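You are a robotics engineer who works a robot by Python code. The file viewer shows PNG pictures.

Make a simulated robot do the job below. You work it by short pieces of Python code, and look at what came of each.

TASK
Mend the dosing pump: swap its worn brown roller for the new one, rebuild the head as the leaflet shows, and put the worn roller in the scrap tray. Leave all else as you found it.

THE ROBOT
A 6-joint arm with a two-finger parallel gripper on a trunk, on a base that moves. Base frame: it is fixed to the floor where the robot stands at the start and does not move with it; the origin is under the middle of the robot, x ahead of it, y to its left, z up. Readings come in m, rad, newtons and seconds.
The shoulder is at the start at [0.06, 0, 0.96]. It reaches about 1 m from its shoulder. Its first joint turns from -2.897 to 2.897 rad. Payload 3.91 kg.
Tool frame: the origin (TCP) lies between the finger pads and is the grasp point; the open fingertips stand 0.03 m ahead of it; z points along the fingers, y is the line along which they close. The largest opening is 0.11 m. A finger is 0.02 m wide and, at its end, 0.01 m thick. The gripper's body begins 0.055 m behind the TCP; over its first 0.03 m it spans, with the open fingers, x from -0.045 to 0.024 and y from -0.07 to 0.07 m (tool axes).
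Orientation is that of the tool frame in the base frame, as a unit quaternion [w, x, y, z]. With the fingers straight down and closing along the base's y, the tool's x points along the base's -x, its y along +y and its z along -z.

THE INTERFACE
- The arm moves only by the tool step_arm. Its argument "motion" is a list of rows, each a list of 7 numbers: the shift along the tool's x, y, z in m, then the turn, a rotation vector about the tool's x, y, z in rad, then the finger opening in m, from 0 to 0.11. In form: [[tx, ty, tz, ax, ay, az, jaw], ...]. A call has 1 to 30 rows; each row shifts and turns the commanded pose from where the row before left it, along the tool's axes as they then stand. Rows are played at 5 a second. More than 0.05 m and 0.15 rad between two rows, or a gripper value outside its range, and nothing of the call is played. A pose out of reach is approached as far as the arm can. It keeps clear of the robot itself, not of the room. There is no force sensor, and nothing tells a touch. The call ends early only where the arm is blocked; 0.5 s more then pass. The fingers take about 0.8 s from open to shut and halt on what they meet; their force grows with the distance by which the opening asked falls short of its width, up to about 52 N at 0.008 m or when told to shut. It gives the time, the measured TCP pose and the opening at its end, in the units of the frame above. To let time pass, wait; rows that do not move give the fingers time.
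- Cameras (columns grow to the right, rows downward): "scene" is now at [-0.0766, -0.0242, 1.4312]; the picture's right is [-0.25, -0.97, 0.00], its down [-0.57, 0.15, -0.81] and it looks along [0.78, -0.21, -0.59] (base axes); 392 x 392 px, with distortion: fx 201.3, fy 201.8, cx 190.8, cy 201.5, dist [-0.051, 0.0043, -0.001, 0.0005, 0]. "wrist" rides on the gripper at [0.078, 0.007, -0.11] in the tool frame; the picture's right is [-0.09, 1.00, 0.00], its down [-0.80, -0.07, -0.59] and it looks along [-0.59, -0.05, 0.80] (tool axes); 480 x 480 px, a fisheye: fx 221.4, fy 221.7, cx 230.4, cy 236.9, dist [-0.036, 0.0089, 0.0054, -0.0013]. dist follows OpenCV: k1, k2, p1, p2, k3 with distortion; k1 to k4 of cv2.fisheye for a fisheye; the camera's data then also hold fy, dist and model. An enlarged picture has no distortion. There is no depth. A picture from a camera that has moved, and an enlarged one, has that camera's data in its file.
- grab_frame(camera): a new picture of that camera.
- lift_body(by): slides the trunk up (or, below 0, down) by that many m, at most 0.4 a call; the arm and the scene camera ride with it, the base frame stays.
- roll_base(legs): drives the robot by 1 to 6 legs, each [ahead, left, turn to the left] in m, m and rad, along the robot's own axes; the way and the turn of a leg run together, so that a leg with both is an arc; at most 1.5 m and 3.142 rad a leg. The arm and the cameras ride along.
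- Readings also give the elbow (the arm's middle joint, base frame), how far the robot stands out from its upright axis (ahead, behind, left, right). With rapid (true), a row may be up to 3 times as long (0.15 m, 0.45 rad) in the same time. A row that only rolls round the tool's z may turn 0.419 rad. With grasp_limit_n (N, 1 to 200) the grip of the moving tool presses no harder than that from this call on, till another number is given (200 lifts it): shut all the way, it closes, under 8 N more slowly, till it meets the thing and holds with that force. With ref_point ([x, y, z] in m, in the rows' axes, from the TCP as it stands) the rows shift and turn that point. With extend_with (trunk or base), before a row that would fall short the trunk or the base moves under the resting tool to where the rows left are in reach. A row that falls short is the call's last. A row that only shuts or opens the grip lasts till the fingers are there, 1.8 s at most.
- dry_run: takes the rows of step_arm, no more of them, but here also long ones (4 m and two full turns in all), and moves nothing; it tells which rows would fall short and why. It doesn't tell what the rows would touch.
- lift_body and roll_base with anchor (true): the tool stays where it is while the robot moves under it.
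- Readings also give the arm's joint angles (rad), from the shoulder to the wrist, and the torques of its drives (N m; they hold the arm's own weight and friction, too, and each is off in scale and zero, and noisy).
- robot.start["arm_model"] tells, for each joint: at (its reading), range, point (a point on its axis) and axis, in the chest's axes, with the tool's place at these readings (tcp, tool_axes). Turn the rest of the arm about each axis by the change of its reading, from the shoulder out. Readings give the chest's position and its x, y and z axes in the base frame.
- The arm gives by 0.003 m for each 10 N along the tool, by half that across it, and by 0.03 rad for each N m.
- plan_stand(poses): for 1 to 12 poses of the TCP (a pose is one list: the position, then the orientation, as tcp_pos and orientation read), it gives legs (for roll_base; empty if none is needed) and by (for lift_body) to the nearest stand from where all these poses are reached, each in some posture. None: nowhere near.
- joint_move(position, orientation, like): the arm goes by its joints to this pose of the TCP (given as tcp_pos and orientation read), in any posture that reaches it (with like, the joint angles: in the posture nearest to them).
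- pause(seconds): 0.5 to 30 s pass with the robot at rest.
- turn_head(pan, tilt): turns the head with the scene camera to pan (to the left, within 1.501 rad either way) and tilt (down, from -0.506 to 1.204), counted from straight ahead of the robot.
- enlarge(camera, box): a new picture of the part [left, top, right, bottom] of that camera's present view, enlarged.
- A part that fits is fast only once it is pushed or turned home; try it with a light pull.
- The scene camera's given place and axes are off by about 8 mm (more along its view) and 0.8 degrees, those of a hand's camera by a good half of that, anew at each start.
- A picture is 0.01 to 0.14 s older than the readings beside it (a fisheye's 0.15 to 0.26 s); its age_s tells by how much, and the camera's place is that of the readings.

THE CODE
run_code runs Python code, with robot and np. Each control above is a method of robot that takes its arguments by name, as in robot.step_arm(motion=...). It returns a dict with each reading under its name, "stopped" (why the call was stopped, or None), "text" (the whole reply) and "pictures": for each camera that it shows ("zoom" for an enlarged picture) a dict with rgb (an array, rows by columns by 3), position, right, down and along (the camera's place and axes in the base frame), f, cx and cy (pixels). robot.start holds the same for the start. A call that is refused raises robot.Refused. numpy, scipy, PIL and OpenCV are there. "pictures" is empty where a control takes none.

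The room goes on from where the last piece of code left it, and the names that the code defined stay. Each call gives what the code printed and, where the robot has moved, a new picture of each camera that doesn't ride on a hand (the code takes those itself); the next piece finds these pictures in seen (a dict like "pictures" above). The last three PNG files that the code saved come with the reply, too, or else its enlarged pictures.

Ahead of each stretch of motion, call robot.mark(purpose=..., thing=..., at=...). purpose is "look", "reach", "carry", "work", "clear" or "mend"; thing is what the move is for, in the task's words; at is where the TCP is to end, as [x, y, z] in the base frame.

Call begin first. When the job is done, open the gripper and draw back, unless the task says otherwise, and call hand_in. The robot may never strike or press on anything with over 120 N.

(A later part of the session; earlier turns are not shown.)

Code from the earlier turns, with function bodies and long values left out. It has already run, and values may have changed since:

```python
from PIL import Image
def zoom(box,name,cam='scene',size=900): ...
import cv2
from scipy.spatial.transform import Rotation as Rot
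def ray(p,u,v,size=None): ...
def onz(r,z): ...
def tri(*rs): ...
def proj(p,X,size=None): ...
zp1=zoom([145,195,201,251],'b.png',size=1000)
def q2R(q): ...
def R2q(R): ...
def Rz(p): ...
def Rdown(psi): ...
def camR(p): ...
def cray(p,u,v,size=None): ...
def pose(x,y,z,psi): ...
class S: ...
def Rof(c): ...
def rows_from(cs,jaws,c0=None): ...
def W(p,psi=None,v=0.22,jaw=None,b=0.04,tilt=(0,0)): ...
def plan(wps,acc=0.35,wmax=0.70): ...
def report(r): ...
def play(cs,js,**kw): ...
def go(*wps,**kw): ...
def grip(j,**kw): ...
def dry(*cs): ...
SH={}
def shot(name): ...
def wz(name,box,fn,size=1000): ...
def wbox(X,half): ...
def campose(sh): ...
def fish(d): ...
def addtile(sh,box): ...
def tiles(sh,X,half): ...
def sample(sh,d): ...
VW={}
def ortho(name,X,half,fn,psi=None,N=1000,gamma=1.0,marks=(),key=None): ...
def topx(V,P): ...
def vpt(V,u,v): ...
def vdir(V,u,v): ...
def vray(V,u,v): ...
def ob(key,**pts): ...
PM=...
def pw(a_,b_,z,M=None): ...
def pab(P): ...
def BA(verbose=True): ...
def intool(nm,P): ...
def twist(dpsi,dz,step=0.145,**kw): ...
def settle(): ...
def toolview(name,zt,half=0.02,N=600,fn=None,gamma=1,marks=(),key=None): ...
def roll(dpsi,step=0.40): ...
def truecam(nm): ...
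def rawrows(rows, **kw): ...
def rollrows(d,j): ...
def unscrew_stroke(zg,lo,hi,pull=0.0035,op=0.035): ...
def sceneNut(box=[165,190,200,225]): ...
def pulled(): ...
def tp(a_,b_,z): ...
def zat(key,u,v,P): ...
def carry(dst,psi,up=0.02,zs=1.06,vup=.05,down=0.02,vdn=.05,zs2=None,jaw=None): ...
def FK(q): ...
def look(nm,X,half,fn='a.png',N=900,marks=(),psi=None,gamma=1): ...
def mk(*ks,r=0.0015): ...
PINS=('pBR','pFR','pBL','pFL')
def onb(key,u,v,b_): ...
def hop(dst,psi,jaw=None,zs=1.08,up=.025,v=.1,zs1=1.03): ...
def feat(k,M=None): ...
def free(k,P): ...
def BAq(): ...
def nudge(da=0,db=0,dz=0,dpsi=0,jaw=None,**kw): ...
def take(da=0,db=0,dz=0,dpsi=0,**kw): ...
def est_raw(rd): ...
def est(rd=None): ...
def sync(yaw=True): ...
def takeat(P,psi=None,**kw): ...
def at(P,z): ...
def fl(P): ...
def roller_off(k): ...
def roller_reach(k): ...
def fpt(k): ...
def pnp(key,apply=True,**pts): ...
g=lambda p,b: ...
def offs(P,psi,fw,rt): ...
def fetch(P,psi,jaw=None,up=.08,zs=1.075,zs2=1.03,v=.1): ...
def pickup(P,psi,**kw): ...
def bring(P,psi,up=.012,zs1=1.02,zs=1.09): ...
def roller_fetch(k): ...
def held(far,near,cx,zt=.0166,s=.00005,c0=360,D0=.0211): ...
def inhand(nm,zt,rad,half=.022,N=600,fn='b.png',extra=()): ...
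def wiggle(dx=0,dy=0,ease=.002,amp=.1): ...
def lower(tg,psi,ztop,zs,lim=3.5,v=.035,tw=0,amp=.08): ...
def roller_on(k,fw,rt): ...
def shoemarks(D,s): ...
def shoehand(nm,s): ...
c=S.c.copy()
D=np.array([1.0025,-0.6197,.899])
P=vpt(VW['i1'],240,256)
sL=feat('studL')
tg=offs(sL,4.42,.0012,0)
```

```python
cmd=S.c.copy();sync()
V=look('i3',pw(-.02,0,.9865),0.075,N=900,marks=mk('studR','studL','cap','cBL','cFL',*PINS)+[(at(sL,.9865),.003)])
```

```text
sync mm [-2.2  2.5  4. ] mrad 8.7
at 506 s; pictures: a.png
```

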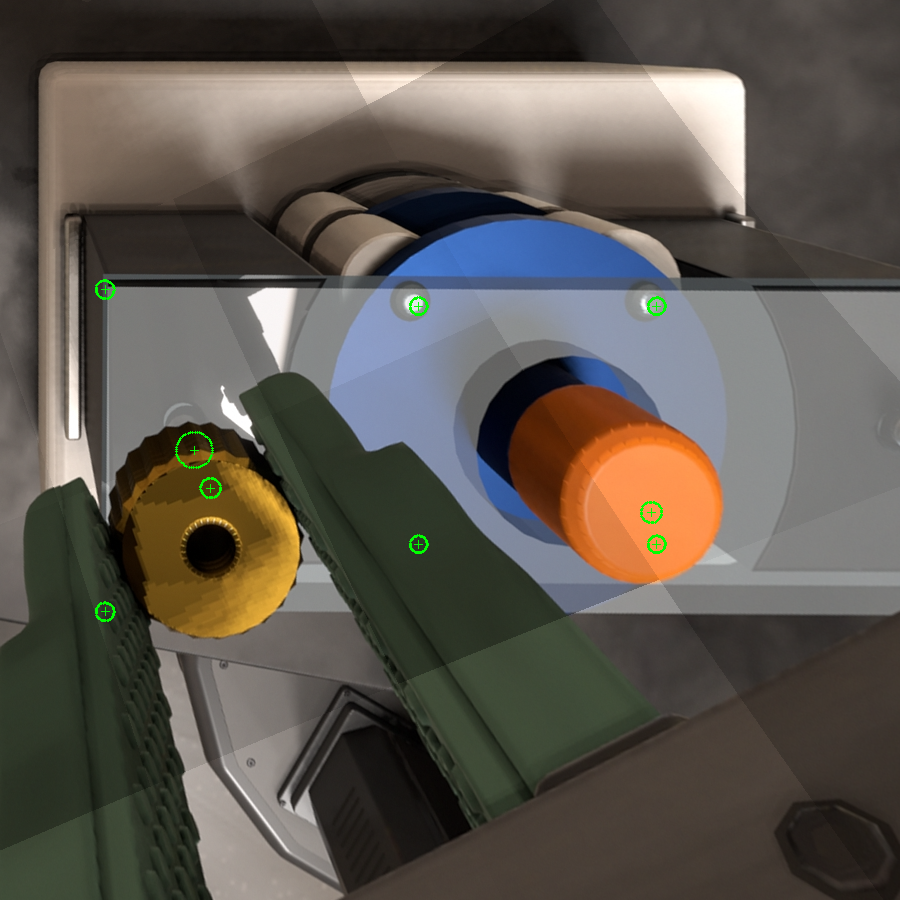

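```python
x=pnp('i3',cap=(647,511),pBL=(412,303),pBR=(650,303))
Rt=Rot.from_rotvec(S.tiltv).as_matrix()@Rof(S.c)
Bc=S.c[:3]+Rt@np.array([-.0012,0,.0343]);off=Bc-sL;print(off)
robot.mark(purpose='mend',thing='left thumb nut',at=fl(at(sL,1.023)))
vis=S.c.copy();S.c=cmd.copy()
c1=cmd.copy();c1[2]=1.0345;c2=c1.copy();c2[:2]-=off[:2]
play([c1,c2],[0,0]);settle()
print('moved',est()[0]-est(SH['i3']['rd'])[0])
cmd=S.c.copy();sync()
V=look('i4',pw(-.02,0,.9865),0.075,N=900,marks=mk('studR','studL','cap','cBL','cFL',*PINS)+[(at(sL,.9865),.003)])
zq=zoom([148,192,183,227],'c.png',size=700)
```

```text
pnp [ 0.1 -1.6 -0.7 -0.1 -2.9  2.4] res mm [0.27 0.08 0.19]
[-0.0021  0.001  -0.0019]
t 506.6 cmd [ 0.5682 -0.1693  1.0345  4.3   ] err mm [-2.1  1.6  1.8] rot mrad [-1. -3.  8.] w 0.0245 q [-1.37, 0.946, 0.0, 0.88, -0.002, 1.316, -2.777] tq [-0.37, -18.32, 0.55, -8.58, -1.0, -0.15, -0.06] chest z 1.0895 
moved [ 0.0031 -0.0022  0.0042]
sync mm [-1.2  1.3  1.7] mrad 8.7
at 507 s; pictures: scene, a.png, c.png
```

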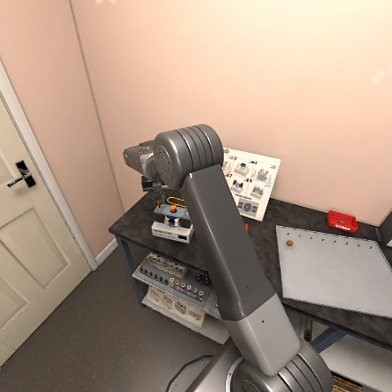

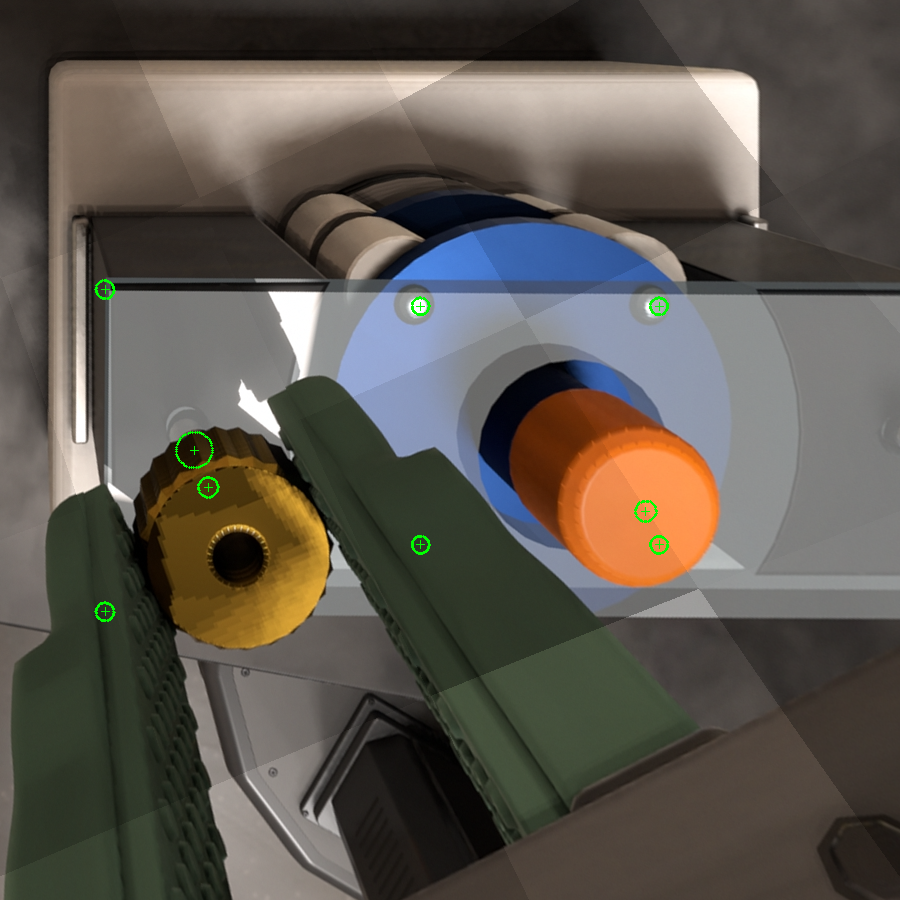

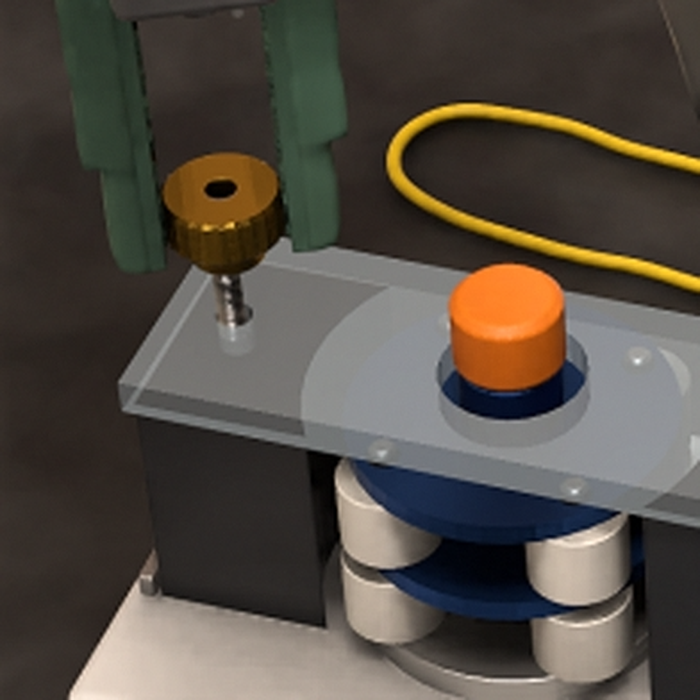

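```python
x=pnp('i4',cap=(645,513),pBL=(417,307),pBR=(655,307))
Rt=Rot.from_rotvec(S.tiltv).as_matrix()@Rof(S.c)
Bc=S.c[:3]+Rt@np.array([-.0012,0,.0343]);off=Bc-sL;print(off)
tg=S.c[:3]-off*0.6
ok=lower(tg,S.c[3],1.034,[1.027,1.0222],tw=-.14,v=.03)
zq=zoom([148,192,183,227],'c.png',size=700)
```

```text
pnp [ 0.2 -0.6 -0.4 -0.7 -2.3  2.4] res mm [0.27 0.1  0.18]
[ 0.0011 -0.0002  0.0026]
t 508.9 cmd [ 0.5666 -0.1685  1.027   4.1676] err mm [-0.3  1.4  0.3] rot mrad [-2. -1. -2.] w 0.0245 q [-1.37, 0.955, 0.0, 0.887, 0.0, 1.3, -2.635] tq [-0.45, -18.77, 0.32, -10.02, -1.22, -0.51, 0.0] chest z 1.0896 
   push -1.7 dz -0.0
t 509.5 cmd [ 0.5666 -0.1685  1.0222  4.1676] err mm [-1.3  1.3  1.2] rot mrad [ 1. -2. -2.] w 0.0245 q [-1.37, 0.956, 0.0, 0.897, 0.0, 1.285, -2.635] tq [0.68, -17.96, 0.55, -8.41, -1.01, -0.04, -0.01] chest z 1.0896 
   push 0.7 dz 0.8
at 509 s; pictures: scene, c.png
```

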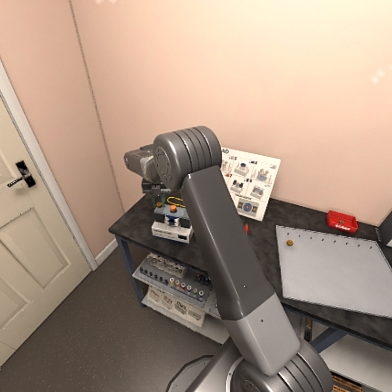

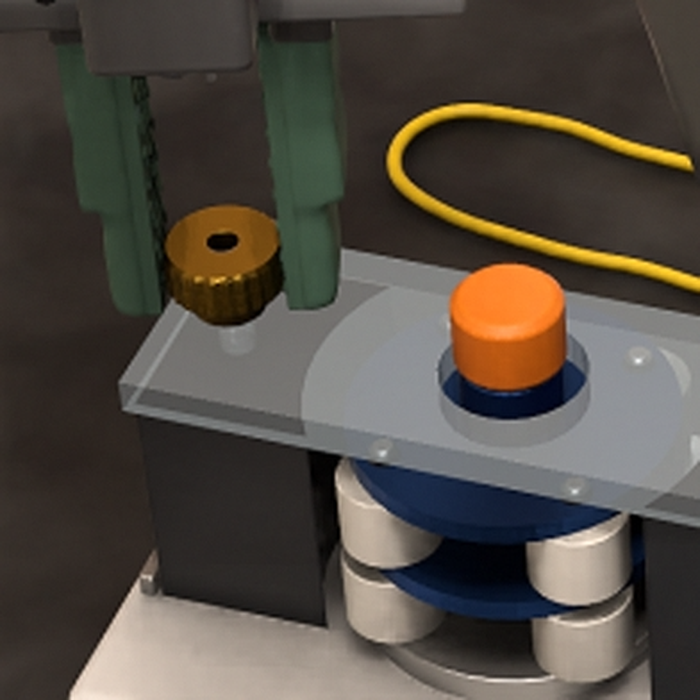

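```python
robot.mark(purpose='work',thing='left thumb nut',at=fl(at(sL,1.02)))
def hole_y(box):
    p=robot.enlarge(camera='scene',box=box)['pictures']['zoom'];return p
BOXL=[148,192,183,227]
crops=[hole_y(BOXL)]
c=S.c.copy();c[:3]+=[-.0004,-.0007,-.0022];c[3]-=.14
play([c],[0.0]);tot=0.14
d=-1.38-S.c[3];report(rawrows(rollrows(d,0.0)));tot-=d;crops.append(hole_y(BOXL))
def screw_stroke(zg,hi,d,push=.0015,op=.035):
    rawrows([(0,0,op)]+[(zg-S.c[2],0,op)]+rollrows(hi-S.c[3],op)+[(0,0,0.0)])
    r=rawrows([(-push,0,0.0)]+rollrows(-d,0.0));report(r)
screw_stroke(1.0218,4.45,5.83);tot+=5.83;crops.append(hole_y(BOXL))
print(tot)
Image.fromarray(np.hstack([cv2.resize(z['rgb'][100:210,70:180],(440,440),interpolation=cv2.INTER_CUBIC) for z in crops])).save('c.png')
```

```text
t 510.0 cmd [ 0.5662 -0.1692  1.02    4.0276] err mm [-0.7  1.9  3.3] rot mrad [ 0.  0. -3.] w 0.0244 q [-1.37, 0.956, 0.0, 0.897, 0.0, 1.283, -2.496] tq [-0.22, -16.52, 0.88, -7.38, -0.9, 0.15, 0.01] chest z 1.0897 
t 513.0 cmd [ 0.5662 -0.1692  1.02   -1.38  ] err mm [-2.2 -0.4  2.8] rot mrad [ 3.  3. -1.] w 0.0232 q [-1.37, 0.956, 0.0, 0.901, 0.003, 1.281, 2.911] tq [-0.44, -16.64, 0.62, -8.86, -0.63, -1.08, 0.0] chest z 1.0897 
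t 521.8 cmd [ 0.5662 -0.1692  1.0203 -1.38  ] err mm [-1.5 -0.1  0. ] rot mrad [-5.  4. -1.] w 0.0232 q [-1.37, 0.96, 0.0, 0.901, 0.003, 1.283, 2.911] tq [-0.94, -18.37, 0.47, -10.98, -1.14, -1.39, 0.03] chest z 1.0893 
11.37757150692608
at 522 s; pictures: scene, c.png
```

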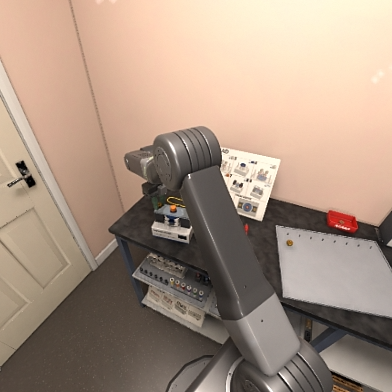

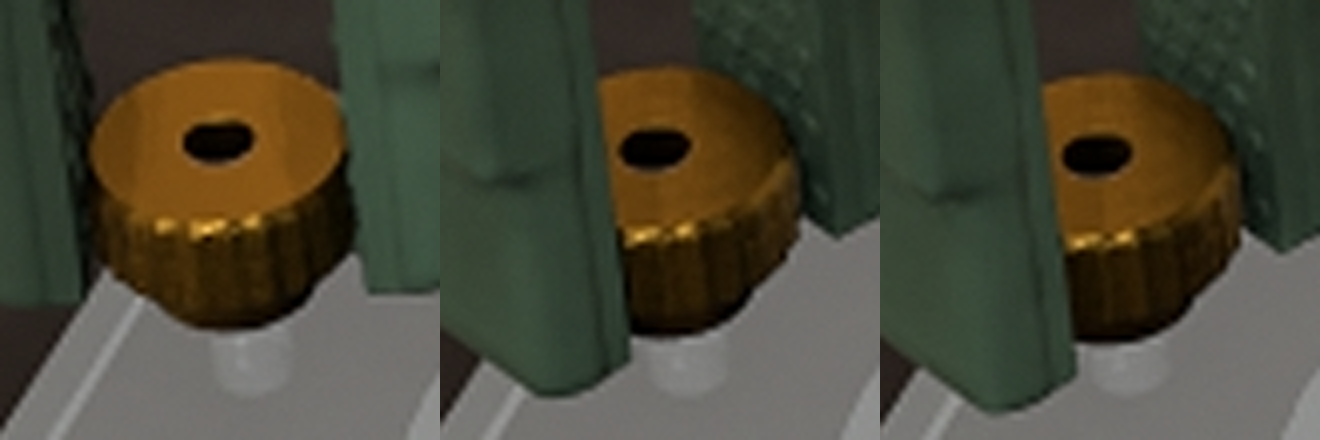

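```python
def screw_stroke(zg,hi,d,push=.0015,op=.035,dxy=(0,0)):
    c=S.c.copy();c[:2]+=dxy;c[2]=zg
    c0=S.c.copy();rows=rows_from([c0,c],[op,op]);n=rollrows(hi-c[3],op)
    r=robot.step_arm(motion=rows+[[0,0,0,0,0,-dp,j] for _,dp,j in n]+[[0,0,0,0,0,0,0.0]]);assert not r['stopped'],r['text']
    c[3]=hi;S.c=c;S.jaw=0.0;S.last=r
    r=rawrows([(-push,0,0.0)]+rollrows(-d,0.0));report(r)
def lag(): return Rot.from_matrix(q2R(S.last['orientation'])@Rof(S.c).T).as_rotvec()[2]
def tighten(lo,step=.2,tq=.3):
    t=0
    while S.c[3]-step>lo:
        r=rawrows([(0,-step,0.0)]);t+=step
        print(round(t,2),'tq7',r['joint torques'][6],'lag',round(lag(),3),'w',r['width'])
        if abs(r['joint torques'][6])>tq: return t,True
    return t,False
screw_stroke(1.0210,3.72,5.1,dxy=(0,-.0007));tot+=5.1;crops.append(hole_y(BOXL))
screw_stroke(1.0203,2.7,1.0,push=.001);tot+=1.0
if abs(S.last['joint torques'][6])<.3:
    t,done=tighten(-1.39,step=.25);tot+=t
print(tot);crops.append(hole_y(BOXL))
Image.fromarray(np.hstack([cv2.resize(z['rgb'][100:210,70:180],(440,440),interpolation=cv2.INTER_CUBIC) for z in crops[-3:]])).save('c.png')
```

```text
t 529.9 cmd [ 0.5662 -0.1699  1.0195 -1.38  ] err mm [-2.3  1.6  1.7] rot mrad [ 1.  4. -4.] w 0.0253 q [-1.37, 0.958, 0.0, 0.901, 0.003, 1.278, 2.913] tq [1.64, -17.58, 0.4, -8.05, -1.45, -0.2, 0.02] chest z 1.0892 
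t 535.5 cmd [ 0.5662 -0.1699  1.0193  1.7   ] err mm [-2.3  0.8  1. ] rot mrad [-7.  1.  2.] w 0.0246 q [-1.372, 0.962, 0.0, 0.895, 0.002, 1.286, -0.169] tq [-1.14, -17.69, 0.3, -9.68, -1.08, -1.02, 0.05] chest z 1.0892 
0.25 tq7 0.04 lag -0.001 w 0.0246
0.5 tq7 0.07 lag 0.001 w 0.0246
0.75 tq7 0.03 lag 0.001 w 0.0246
1.0 tq7 0.04 lag 0.004 w 0.0246
1.25 tq7 0.12 lag 0.004 w 0.0246
1.5 tq7 0.05 lag 0.004 w 0.0246
1.75 tq7 0.13 lag 0.006 w 0.0246
2.0 tq7 0.06 lag 0.005 w 0.0246
2.25 tq7 0.14 lag 0.003 w 0.0246
2.5 tq7 0.12 lag 0.007 w 0.0246
2.75 tq7 0.17 lag 0.014 w 0.0246
3.0 tq7 0.23 lag 0.01 w 0.0248
20.47757150692608
at 542 s; pictures: scene, c.png
```

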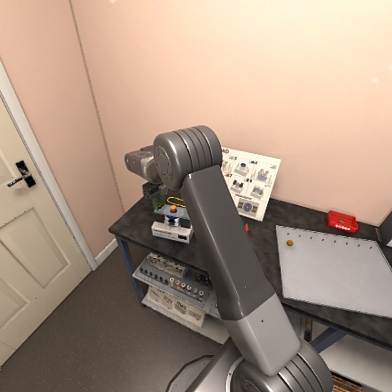

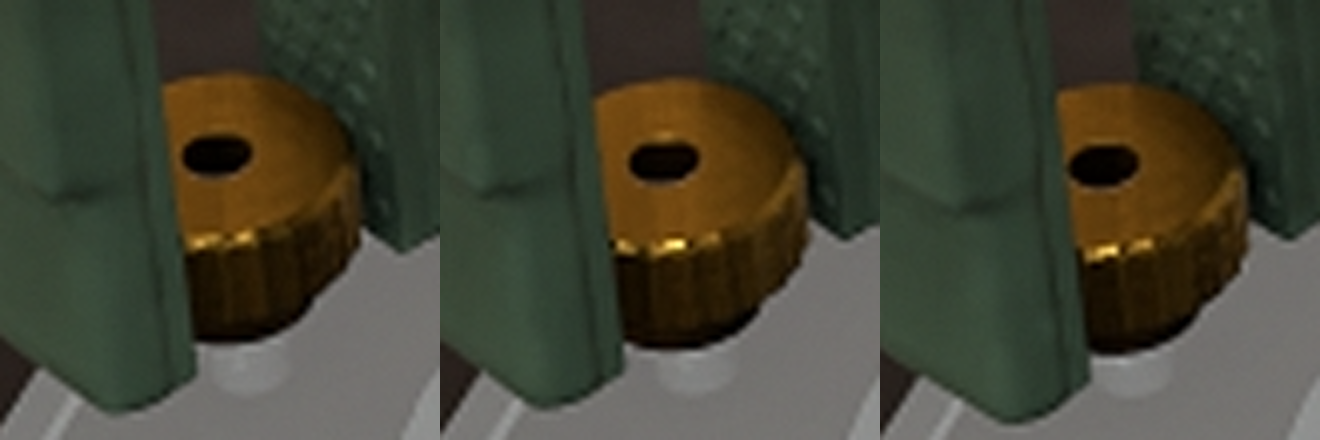

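```python
screw_stroke(1.0198,0.9,0.15,push=.0005);tot+=.15
t,done=tighten(-.7,step=.15,tq=.42);tot+=t;print(tot,done)
settle()
V=look('i5',pw(-.02,0,PM['znut']),0.075,N=900,marks=mk('nutL','cap','cBL','cFL',*PINS))
```

```text
t 546.8 cmd [ 0.5662 -0.1699  1.0193  0.75  ] err mm [-1.9  1.9  1.2] rot mrad [2. 1. 4.] w 0.0246 q [-1.372, 0.956, 0.0, 0.904, 0.002, 1.278, 0.777] tq [0.09, -18.05, 0.65, -6.98, -1.0, 0.07, 0.02] chest z 1.0893 
0.15 tq7 -0.08 lag -0.005 w 0.0236
0.3 tq7 0.24 lag 0.012 w 0.0233
0.45 tq7 0.17 lag 0.007 w 0.0232
0.6 tq7 0.24 lag 0.016 w 0.0232
0.75 tq7 0.29 lag 0.01 w 0.0232
0.9 tq7 0.32 lag 0.01 w 0.0232
1.05 tq7 0.29 lag 0.015 w 0.0232
1.2 tq7 0.26 lag 0.01 w 0.0233
1.35 tq7 0.36 lag 0.013 w 0.0233
21.97757150692608 False
at 553 s; pictures: scene, a.png
```

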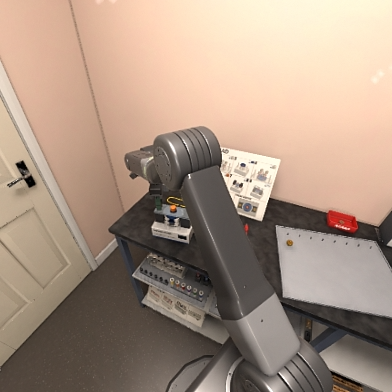

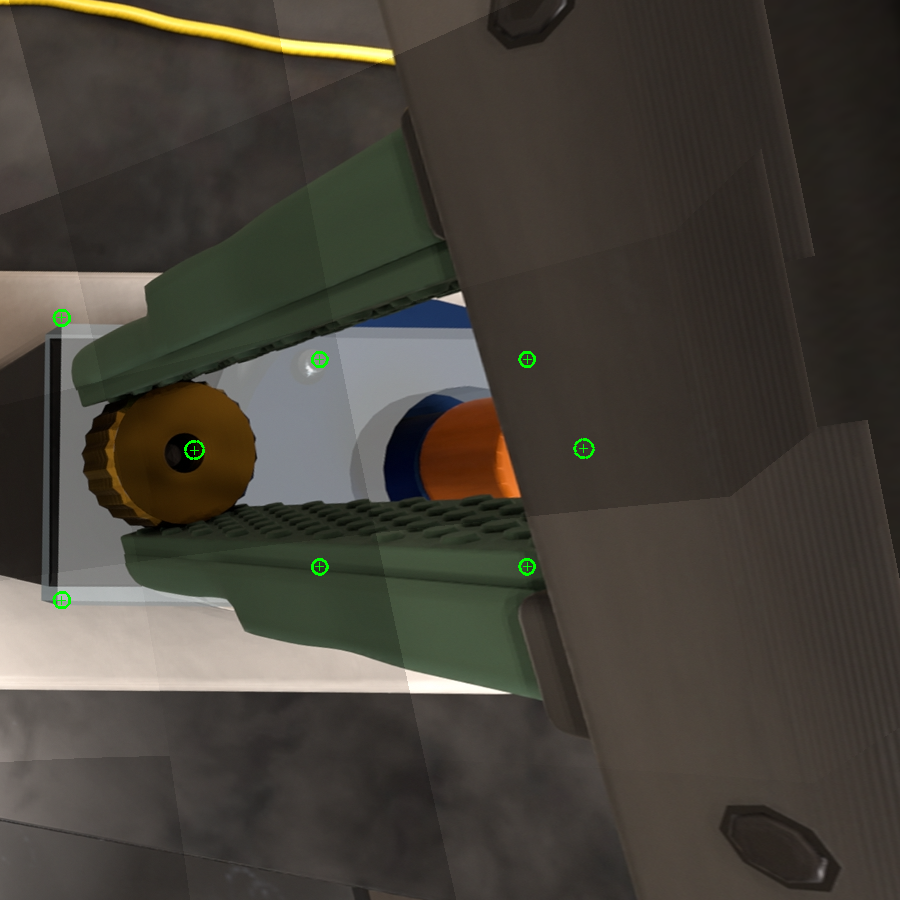

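```python
grip(0.040)
D=np.array([0.963,-0.5727,.899])
robot.mark(purpose='reach',thing='right thumb nut',at=fl(D))
fetch(at(D,.917),3.35,zs=1.085,zs2=1.05)
V=look('j1',at(D,.8825),0.025,psi=3.35,N=500,marks=[(at(D,.8825),.012)])
zn=robot.enlarge(camera='scene',box=[145,195,201,251])['pictures']['zoom']
def cmp(zn,fn,crop=(45,40,345,200),s=4):
    sh,_=cv2.phaseCorrelate(g(zp1,(35,215,335,350)),g(zn,(35,215,335,350)),cv2.createHanningWindow((300,135),cv2.CV_32F));print('shift',sh)
    im=cv2.warpAffine(zn['rgb'],np.float32([[1,0,-sh[0]],[0,1,-sh[1]]]),(392,392),flags=cv2.INTER_CUBIC)
    f=lambda I:cv2.resize(I[crop[1]:crop[3],crop[0]:crop[2]],None,fx=s,fy=s,interpolation=cv2.INTER_CUBIC)
    Image.fromarray(np.hstack([f(zp1['rgb']),f(im)])).save(fn)
cmp(zn,'c.png',crop=(55,45,225,140),s=4)
```

```text
t 553.7 cmd [ 0.5662 -0.1699  1.0193 -0.6   ] err mm [-0.6  2.1 -0.4] rot mrad [-3.  3. -1.] w 0.0403 q [-1.37, 0.962, 0.0, 0.899, 0.002, 1.283, 2.131] tq [-0.22, -18.64, 0.51, -8.44, -0.88, -0.08, 0.02] chest z 1.0893 
rows 38
t 562.7 cmd [ 0.963  -0.5727  0.917   3.35  ] err mm [-1.6  4.   0.6] rot mrad [-0.  2.  2.] w 0.0403 q [-0.435, 0.895, 0.0, 1.391, 0.002, 0.857, -2.758] tq [-0.43, -15.82, 0.5, -5.84, -0.72, -0.14, -0.03] chest z 1.0904 
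sync mm [-0.7  2.9  0.6] mrad 2.6
shift (-0.7055773979482467, 1.0050406600976771)
at 563 s; pictures: scene, a.png, c.png
```

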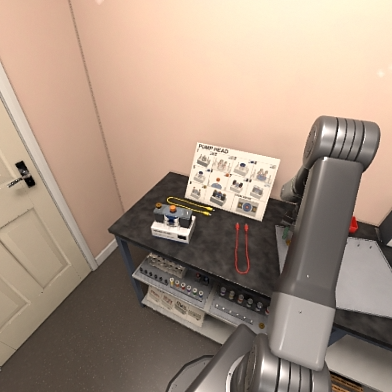

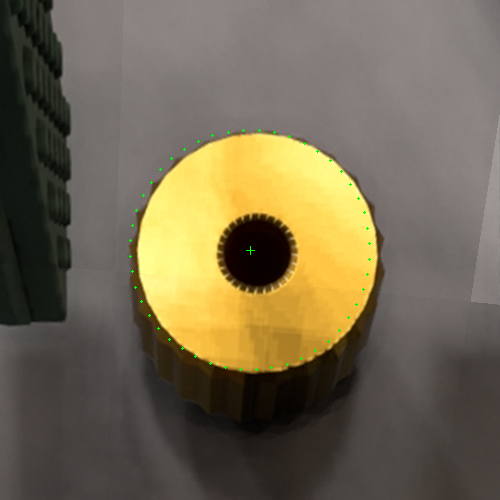

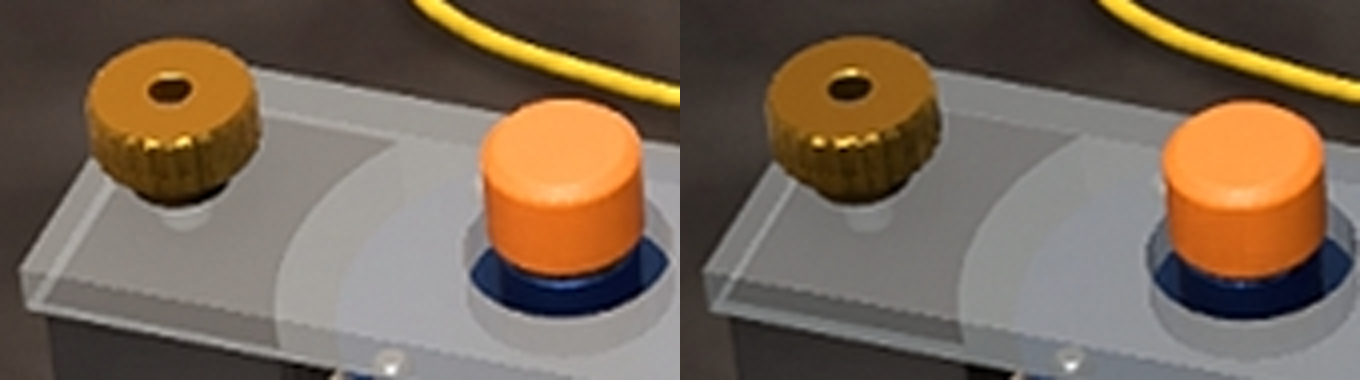

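```python
P=vpt(VW['j1'],257,253)
e=pickup(at(P,.899),3.35,grasp_limit_n=35)
sR=feat('studR')
robot.mark(purpose='carry',thing='right thumb nut',at=fl(at(sR,1.023)))
bring(at(sR,1.042),4.30,zs1=1.06,zs=1.10)
V=look('j2',pw(.02,0,.9865),0.075,N=900,marks=mk('studR','nutL','cap',*PINS))
inhand('j2',0,0)
```

```text
t 564.7 cmd [ 0.9631 -0.572   0.899   3.35  ] err mm [0.5 0.1 1.9] rot mrad [0. 0. 2.] w 0.0403 q [-0.431, 0.927, 0.0, 1.395, 0.002, 0.822, -2.761] tq [-0.63, -15.59, 0.4, -5.97, -0.74, 0.07, 0.04] chest z 1.0904 
sync mm [ 0.6 -0.6  0.9] mrad 2.6
t 566.3 cmd [ 0.9631 -0.572   0.899   3.35  ] err mm [-0.7  0.5  0.2] rot mrad [ 2.  2. -6.] w 0.0234 q [-0.431, 0.929, 0.0, 1.395, 0.003, 0.819, -2.756] tq [-0.45, -15.91, 0.72, -5.87, -0.83, 0.09, 0.01] chest z 1.0904 
grip est [-0.1 -0.3 -0.6]
t 570.6 cmd [ 0.6453 -0.2662  1.042   4.3   ] err mm [-0.9  0.2 -0.3] rot mrad [-4.  2. -3.] w 0.0234 q [-1.223, 0.77, 0.0, 1.197, 0.002, 1.178, -2.913] tq [-1.3, -15.85, 0.33, -8.53, -0.93, 0.1, 0.04] chest z 1.0902 
sync mm [-0.7 -0.2 -0.4] mrad -3.0
at 571 s; pictures: scene, a.png, b.png
```

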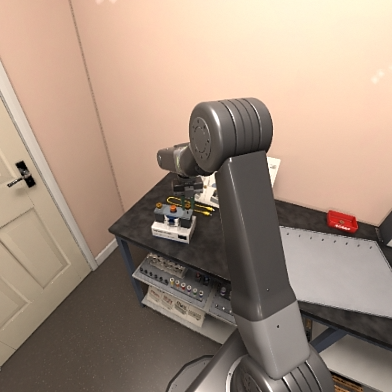

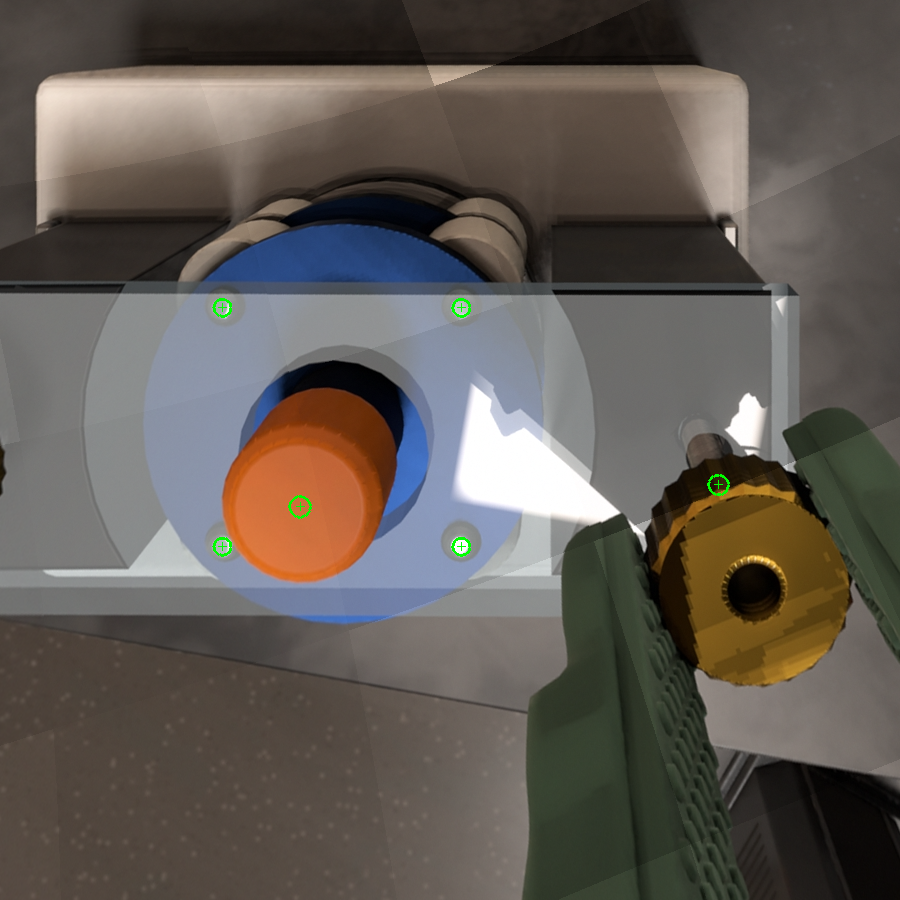

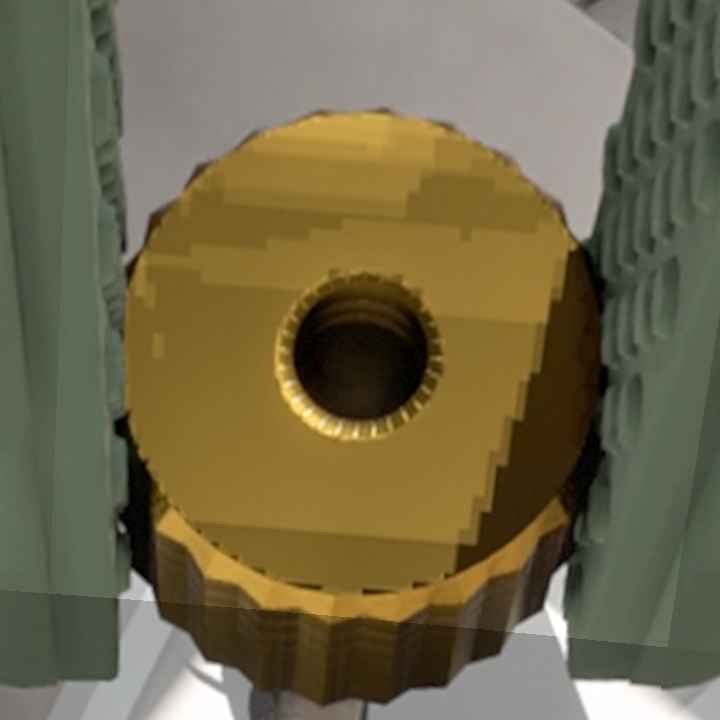

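```python
x=pnp('j2',cap=(298,508),pBL=(223,308),pBR=(461,307),pFR=(461,547))
ok=lower(sR,4.30,1.036,[1.0265,1.0205],tw=-.14,v=.03)
BOXR=[165,190,200,225];crops=[hole_y(BOXR)]
Image.fromarray(crops[0]['rgb']).resize((700,700),Image.LANCZOS).save('c.png')
```

```text
pnp [ 0.1 -0.  -0.1 -1.7  1.6 -1.3] res mm [0.21 0.22 0.12 0.08]
t 573.3 cmd [ 0.6453 -0.2662  1.0265  4.16  ] err mm [-0.7  0.5  5.7] rot mrad [ 2. -3.  1.] w 0.0234 q [-1.225, 0.785, 0.0, 1.206, -0.003, 1.147, -2.773] tq [-2.12, -10.29, 0.26, -4.85, 0.34, -0.36, -0.01] chest z 1.0892 
   push 9.0 dz 4.2
CATCH
at 573 s; pictures: scene, c.png
```

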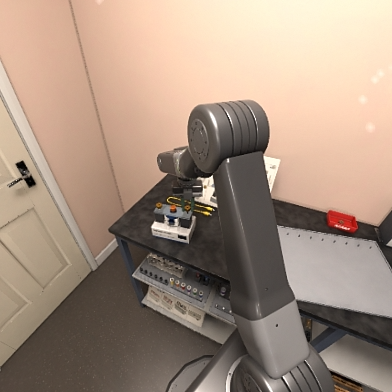

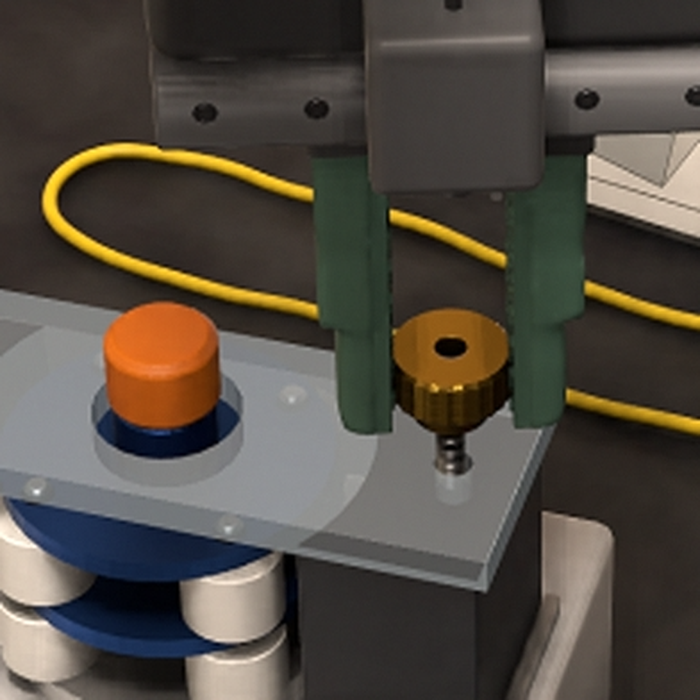

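```python
robot.mark(purpose='mend',thing='right thumb nut',at=fl(at(sR,1.023)))
wiggle(.0008,-.0002,ease=.0035,amp=-.12)
```

```text
t 574.5 cmd [ 0.6461 -0.2664  1.0265  4.16  ] err mm [-1.   2.6  5.6] rot mrad [8. 2. 8.] w 0.0234 q [-1.22, 0.785, 0.0, 1.204, 0.005, 1.147, -2.789] tq [0.75, -11.68, 0.5, -4.34, -0.59, 0.01, -0.06] chest z 1.0892 
   dz 4.2 -16.02
at 574 s; pictures: scene
```

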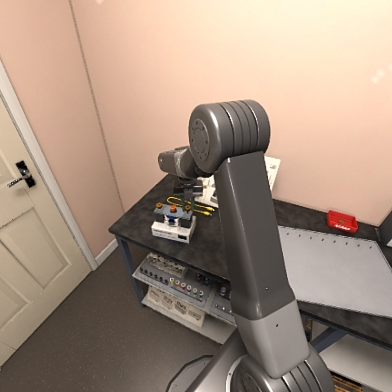

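```python
settle();cmd=S.c.copy();sync()
V=look('j3',pw(.02,0,.9865),0.075,N=900,marks=mk('studR','nutL','cap',*PINS))
inhand('j3',0,0)
Image.fromarray(hole_y(BOXR)['rgb']).resize((700,700),Image.LANCZOS).save('c.png')
```

```text
sync mm [0.2 2.2 4.1] mrad 6.0
at 575 s; pictures: scene, a.png, b.png, c.png
```

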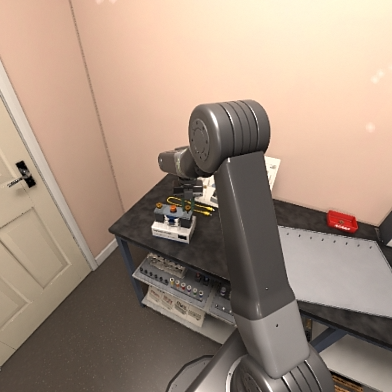

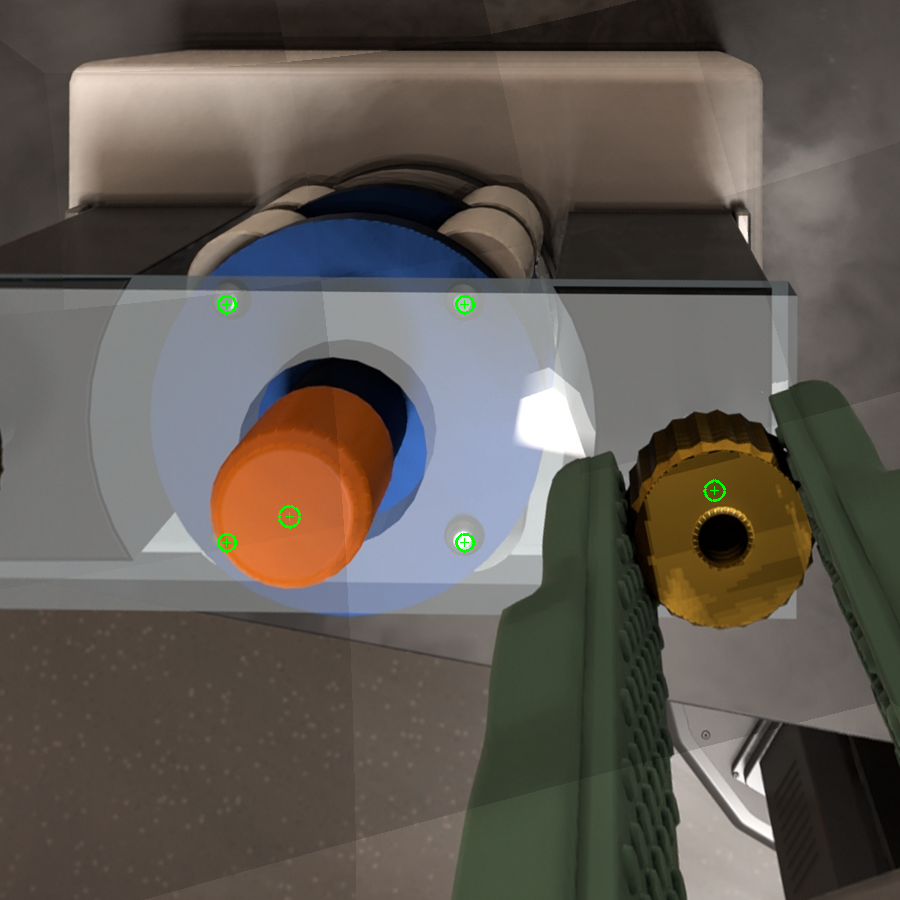

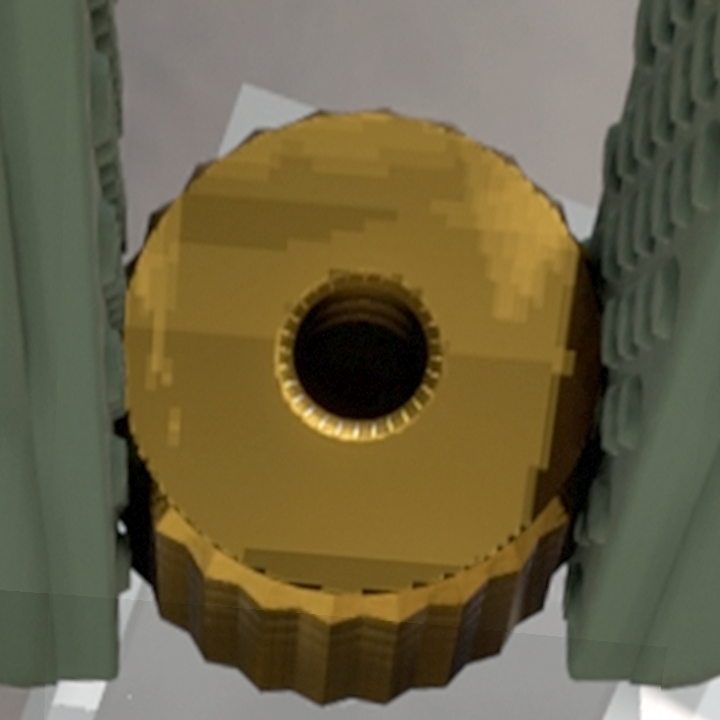

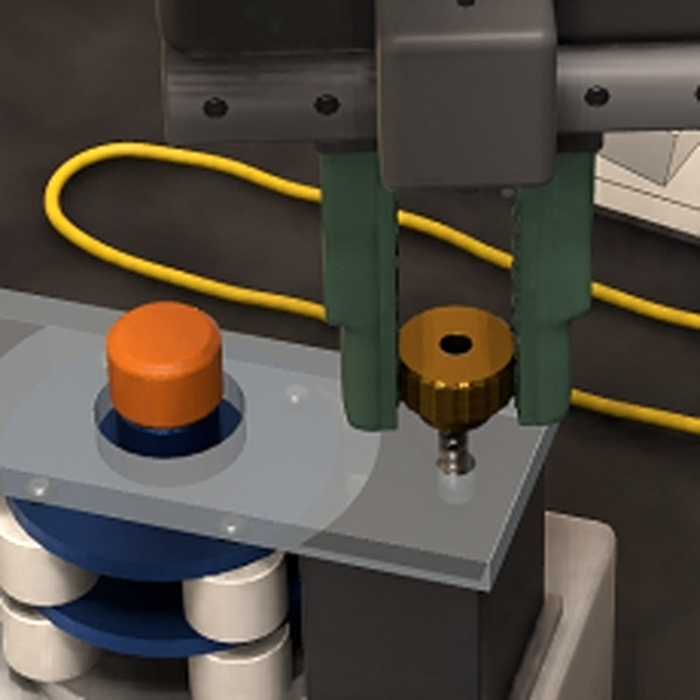

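```python
x=pnp('j3',cap=(288,515),pBL=(229,302),pBR=(465,304),pFR=(464,541))
Rt=Rot.from_rotvec(S.tiltv).as_matrix()@Rof(S.c)
Bc=S.c[:3]+Rt@np.array([0,0,.033]);off=Bc-sR;print(off)
e0=est()[0];S.c=cmd.copy()
c1=cmd.copy();c1[2]=1.0335;c1[:2]-=off[:2]*.5;c2=c1.copy();c2[:2]-=off[:2]*.5
play([c1,c2],[0,0]);settle()
rem=off+est()[0]-e0;print('remaining',rem)
V=look('j4',pw(.02,0,.9865),0.075,N=900,marks=mk('studR','nutL','cap',*PINS))
Image.fromarray(hole_y(BOXR)['rgb']).resize((700,700),Image.LANCZOS).save('c.png')
```

```text
pnp [ 0.2 -0.3  0.2  5.   1.7  2.5] res mm [0.16 0.19 0.05 0.08]
[ 0.0012  0.0019 -0.0012]
t 575.7 cmd [ 0.645  -0.2682  1.0335  4.16  ] err mm [ 2.   2.7 -1.5] rot mrad [ 1.  3. -3.] w 0.0234 q [-1.22, 0.778, 0.0, 1.21, 0.003, 1.15, -2.777] tq [-0.71, -16.26, 0.37, -7.84, -0.95, 0.08, 0.03] chest z 1.0898 
remaining [ 0.0025 -0.0009  0.0003]
at 576 s; pictures: scene, a.png, c.png
```

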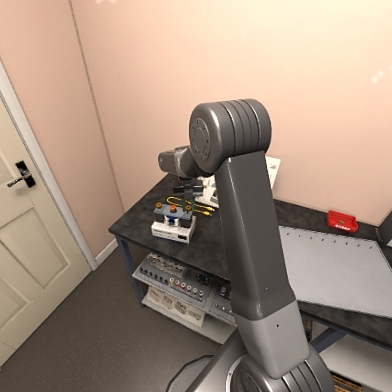

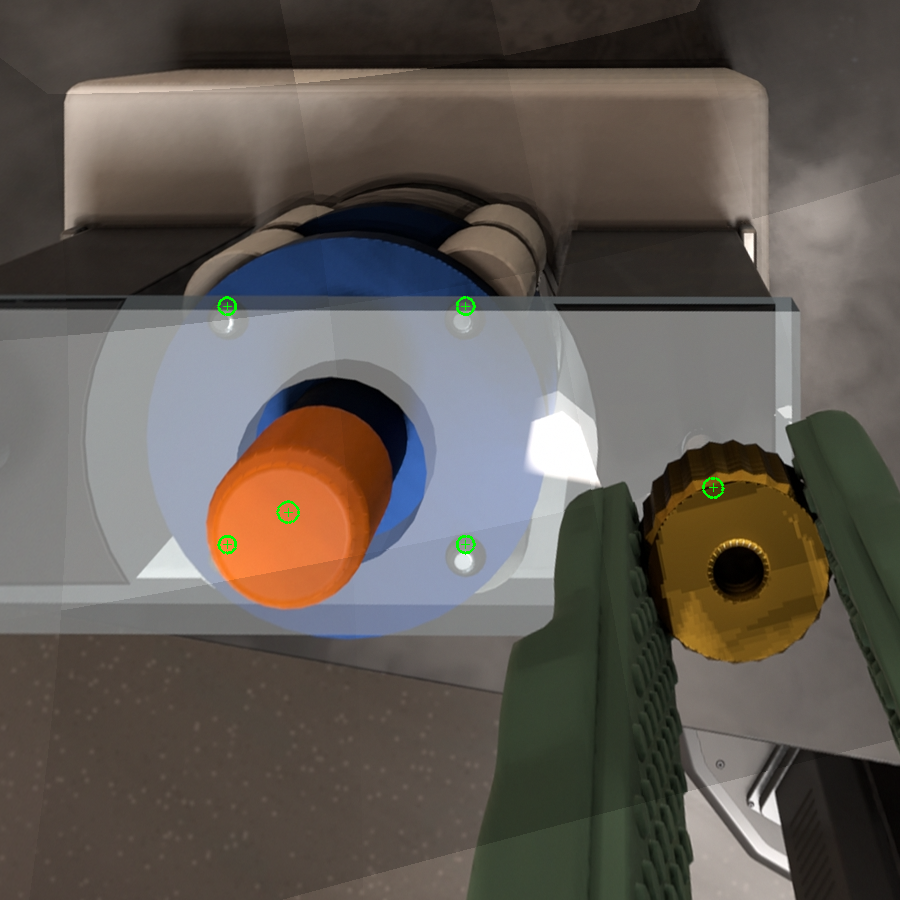

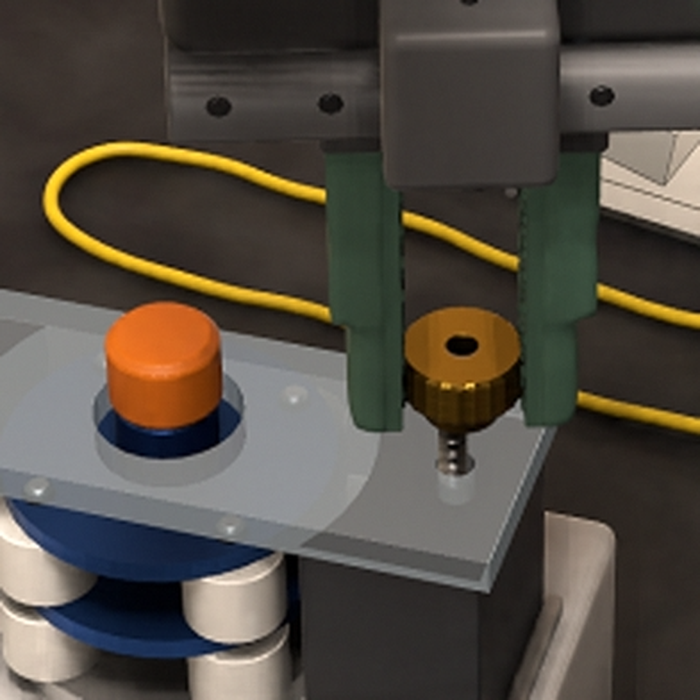

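```python
x=pnp('j4',cap=(286,533),pBL=(226,323),pBR=(463,322),pFR=(463,561))
Rt=Rot.from_rotvec(S.tiltv).as_matrix()@Rof(S.c)
off=S.c[:3]+Rt@np.array([0,0,.033])-sR;print(off)
e0=est()[0];c=S.c.copy();c[:2]-=off[:2];c[2]+=.0005
play([c],[0]);settle()
rem=off+est()[0]-e0;print('remaining',rem)
V=look('j5',pw(.02,0,.9865),0.075,N=900,marks=mk('studR','nutL','cap',*PINS))
Image.fromarray(hole_y(BOXR)['rgb']).resize((700,700),Image.LANCZOS).save('c.png')
```

```text
pnp [ 2.5  1.4  0.   0.6  1.5 -3.2] res mm [0.12 0.13 0.1  0.17]
[ 0.002  -0.0006  0.0016]
t 577.5 cmd [ 0.6454 -0.2662  1.034   4.1568] err mm [-1.7 -0.  -0.3] rot mrad [ 1.  3. -0.] w 0.0234 q [-1.223, 0.778, 0.0, 1.21, 0.003, 1.152, -2.775] tq [-0.11, -15.4, 0.62, -7.97, -0.98, 0.07, -0.04] chest z 1.0899 
remaining [-0.0003 -0.0004  0.0027]
at 578 s; pictures: scene, a.png, c.png
```

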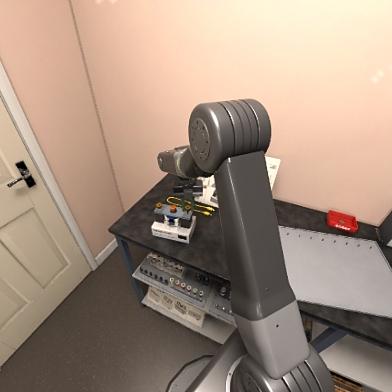

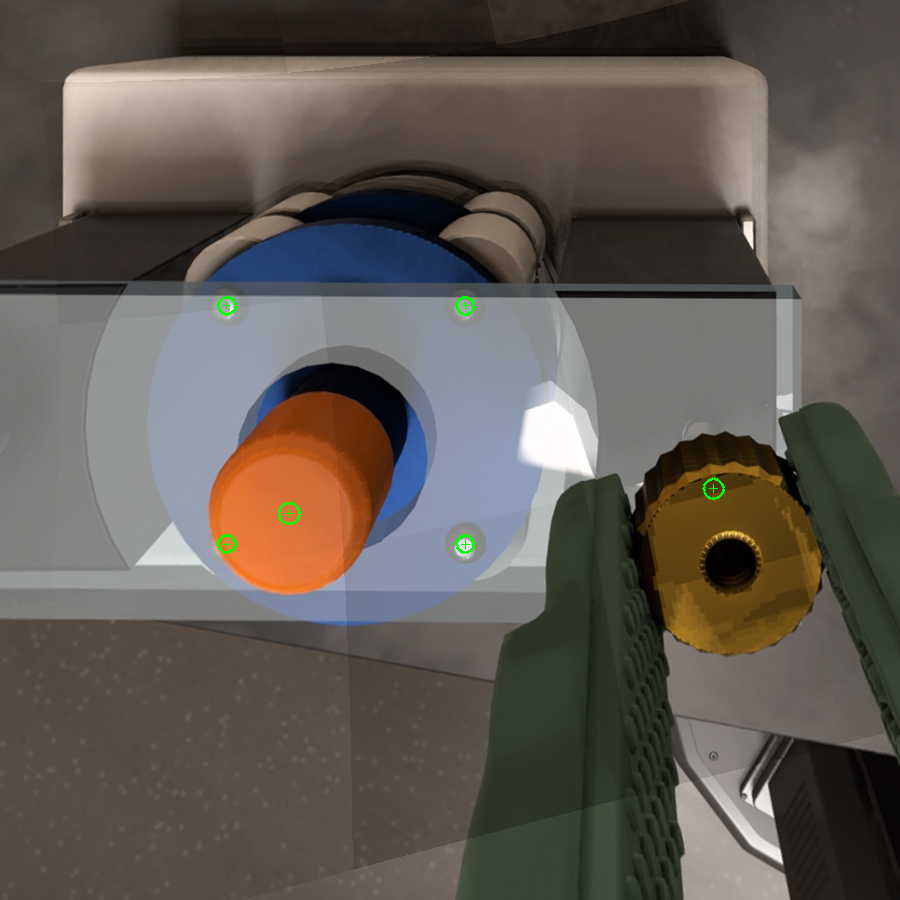

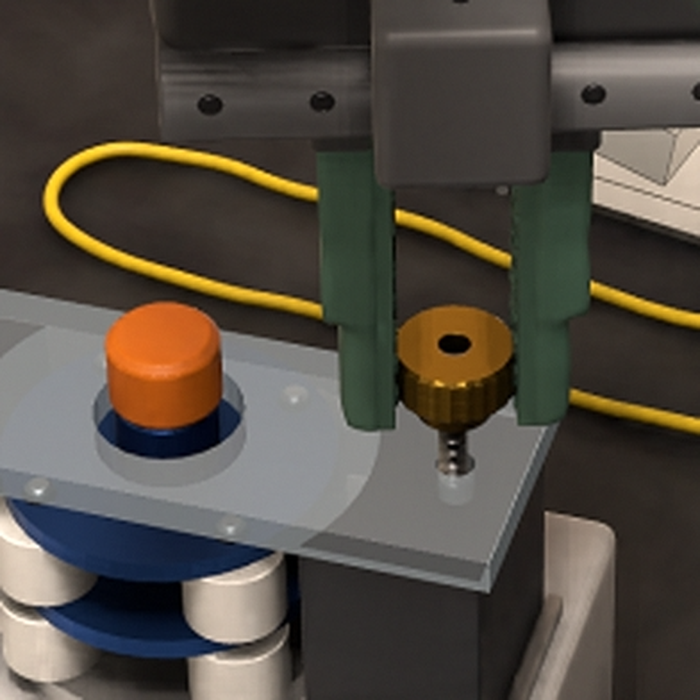

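```python
t0=pulled();c0=S.c.copy();cs=[]
for i in range(1,5):
    c=c0.copy();c[2]-=.0018*i;c[3]-=.1*i;cs.append(c)
play(cs,[0]*4);print(pulled()-t0,(est()[0]-S.c[:3])*1000)
```

```text
t 579.2 cmd [ 0.6454 -0.2662  1.0268  3.7568] err mm [-1.8 -0.4 -0.7] rot mrad [-3.  3. -1.] w 0.0234 q [-1.223, 0.789, 0.0, 1.213, 0.005, 1.141, -2.374] tq [-0.43, -15.9, 0.51, -7.64, -0.98, -0.08, -0.07] chest z 1.0899 
0.08000000000000185 [-0.4732 -1.0698 -1.4312]
at 579 s; pictures: scene
```

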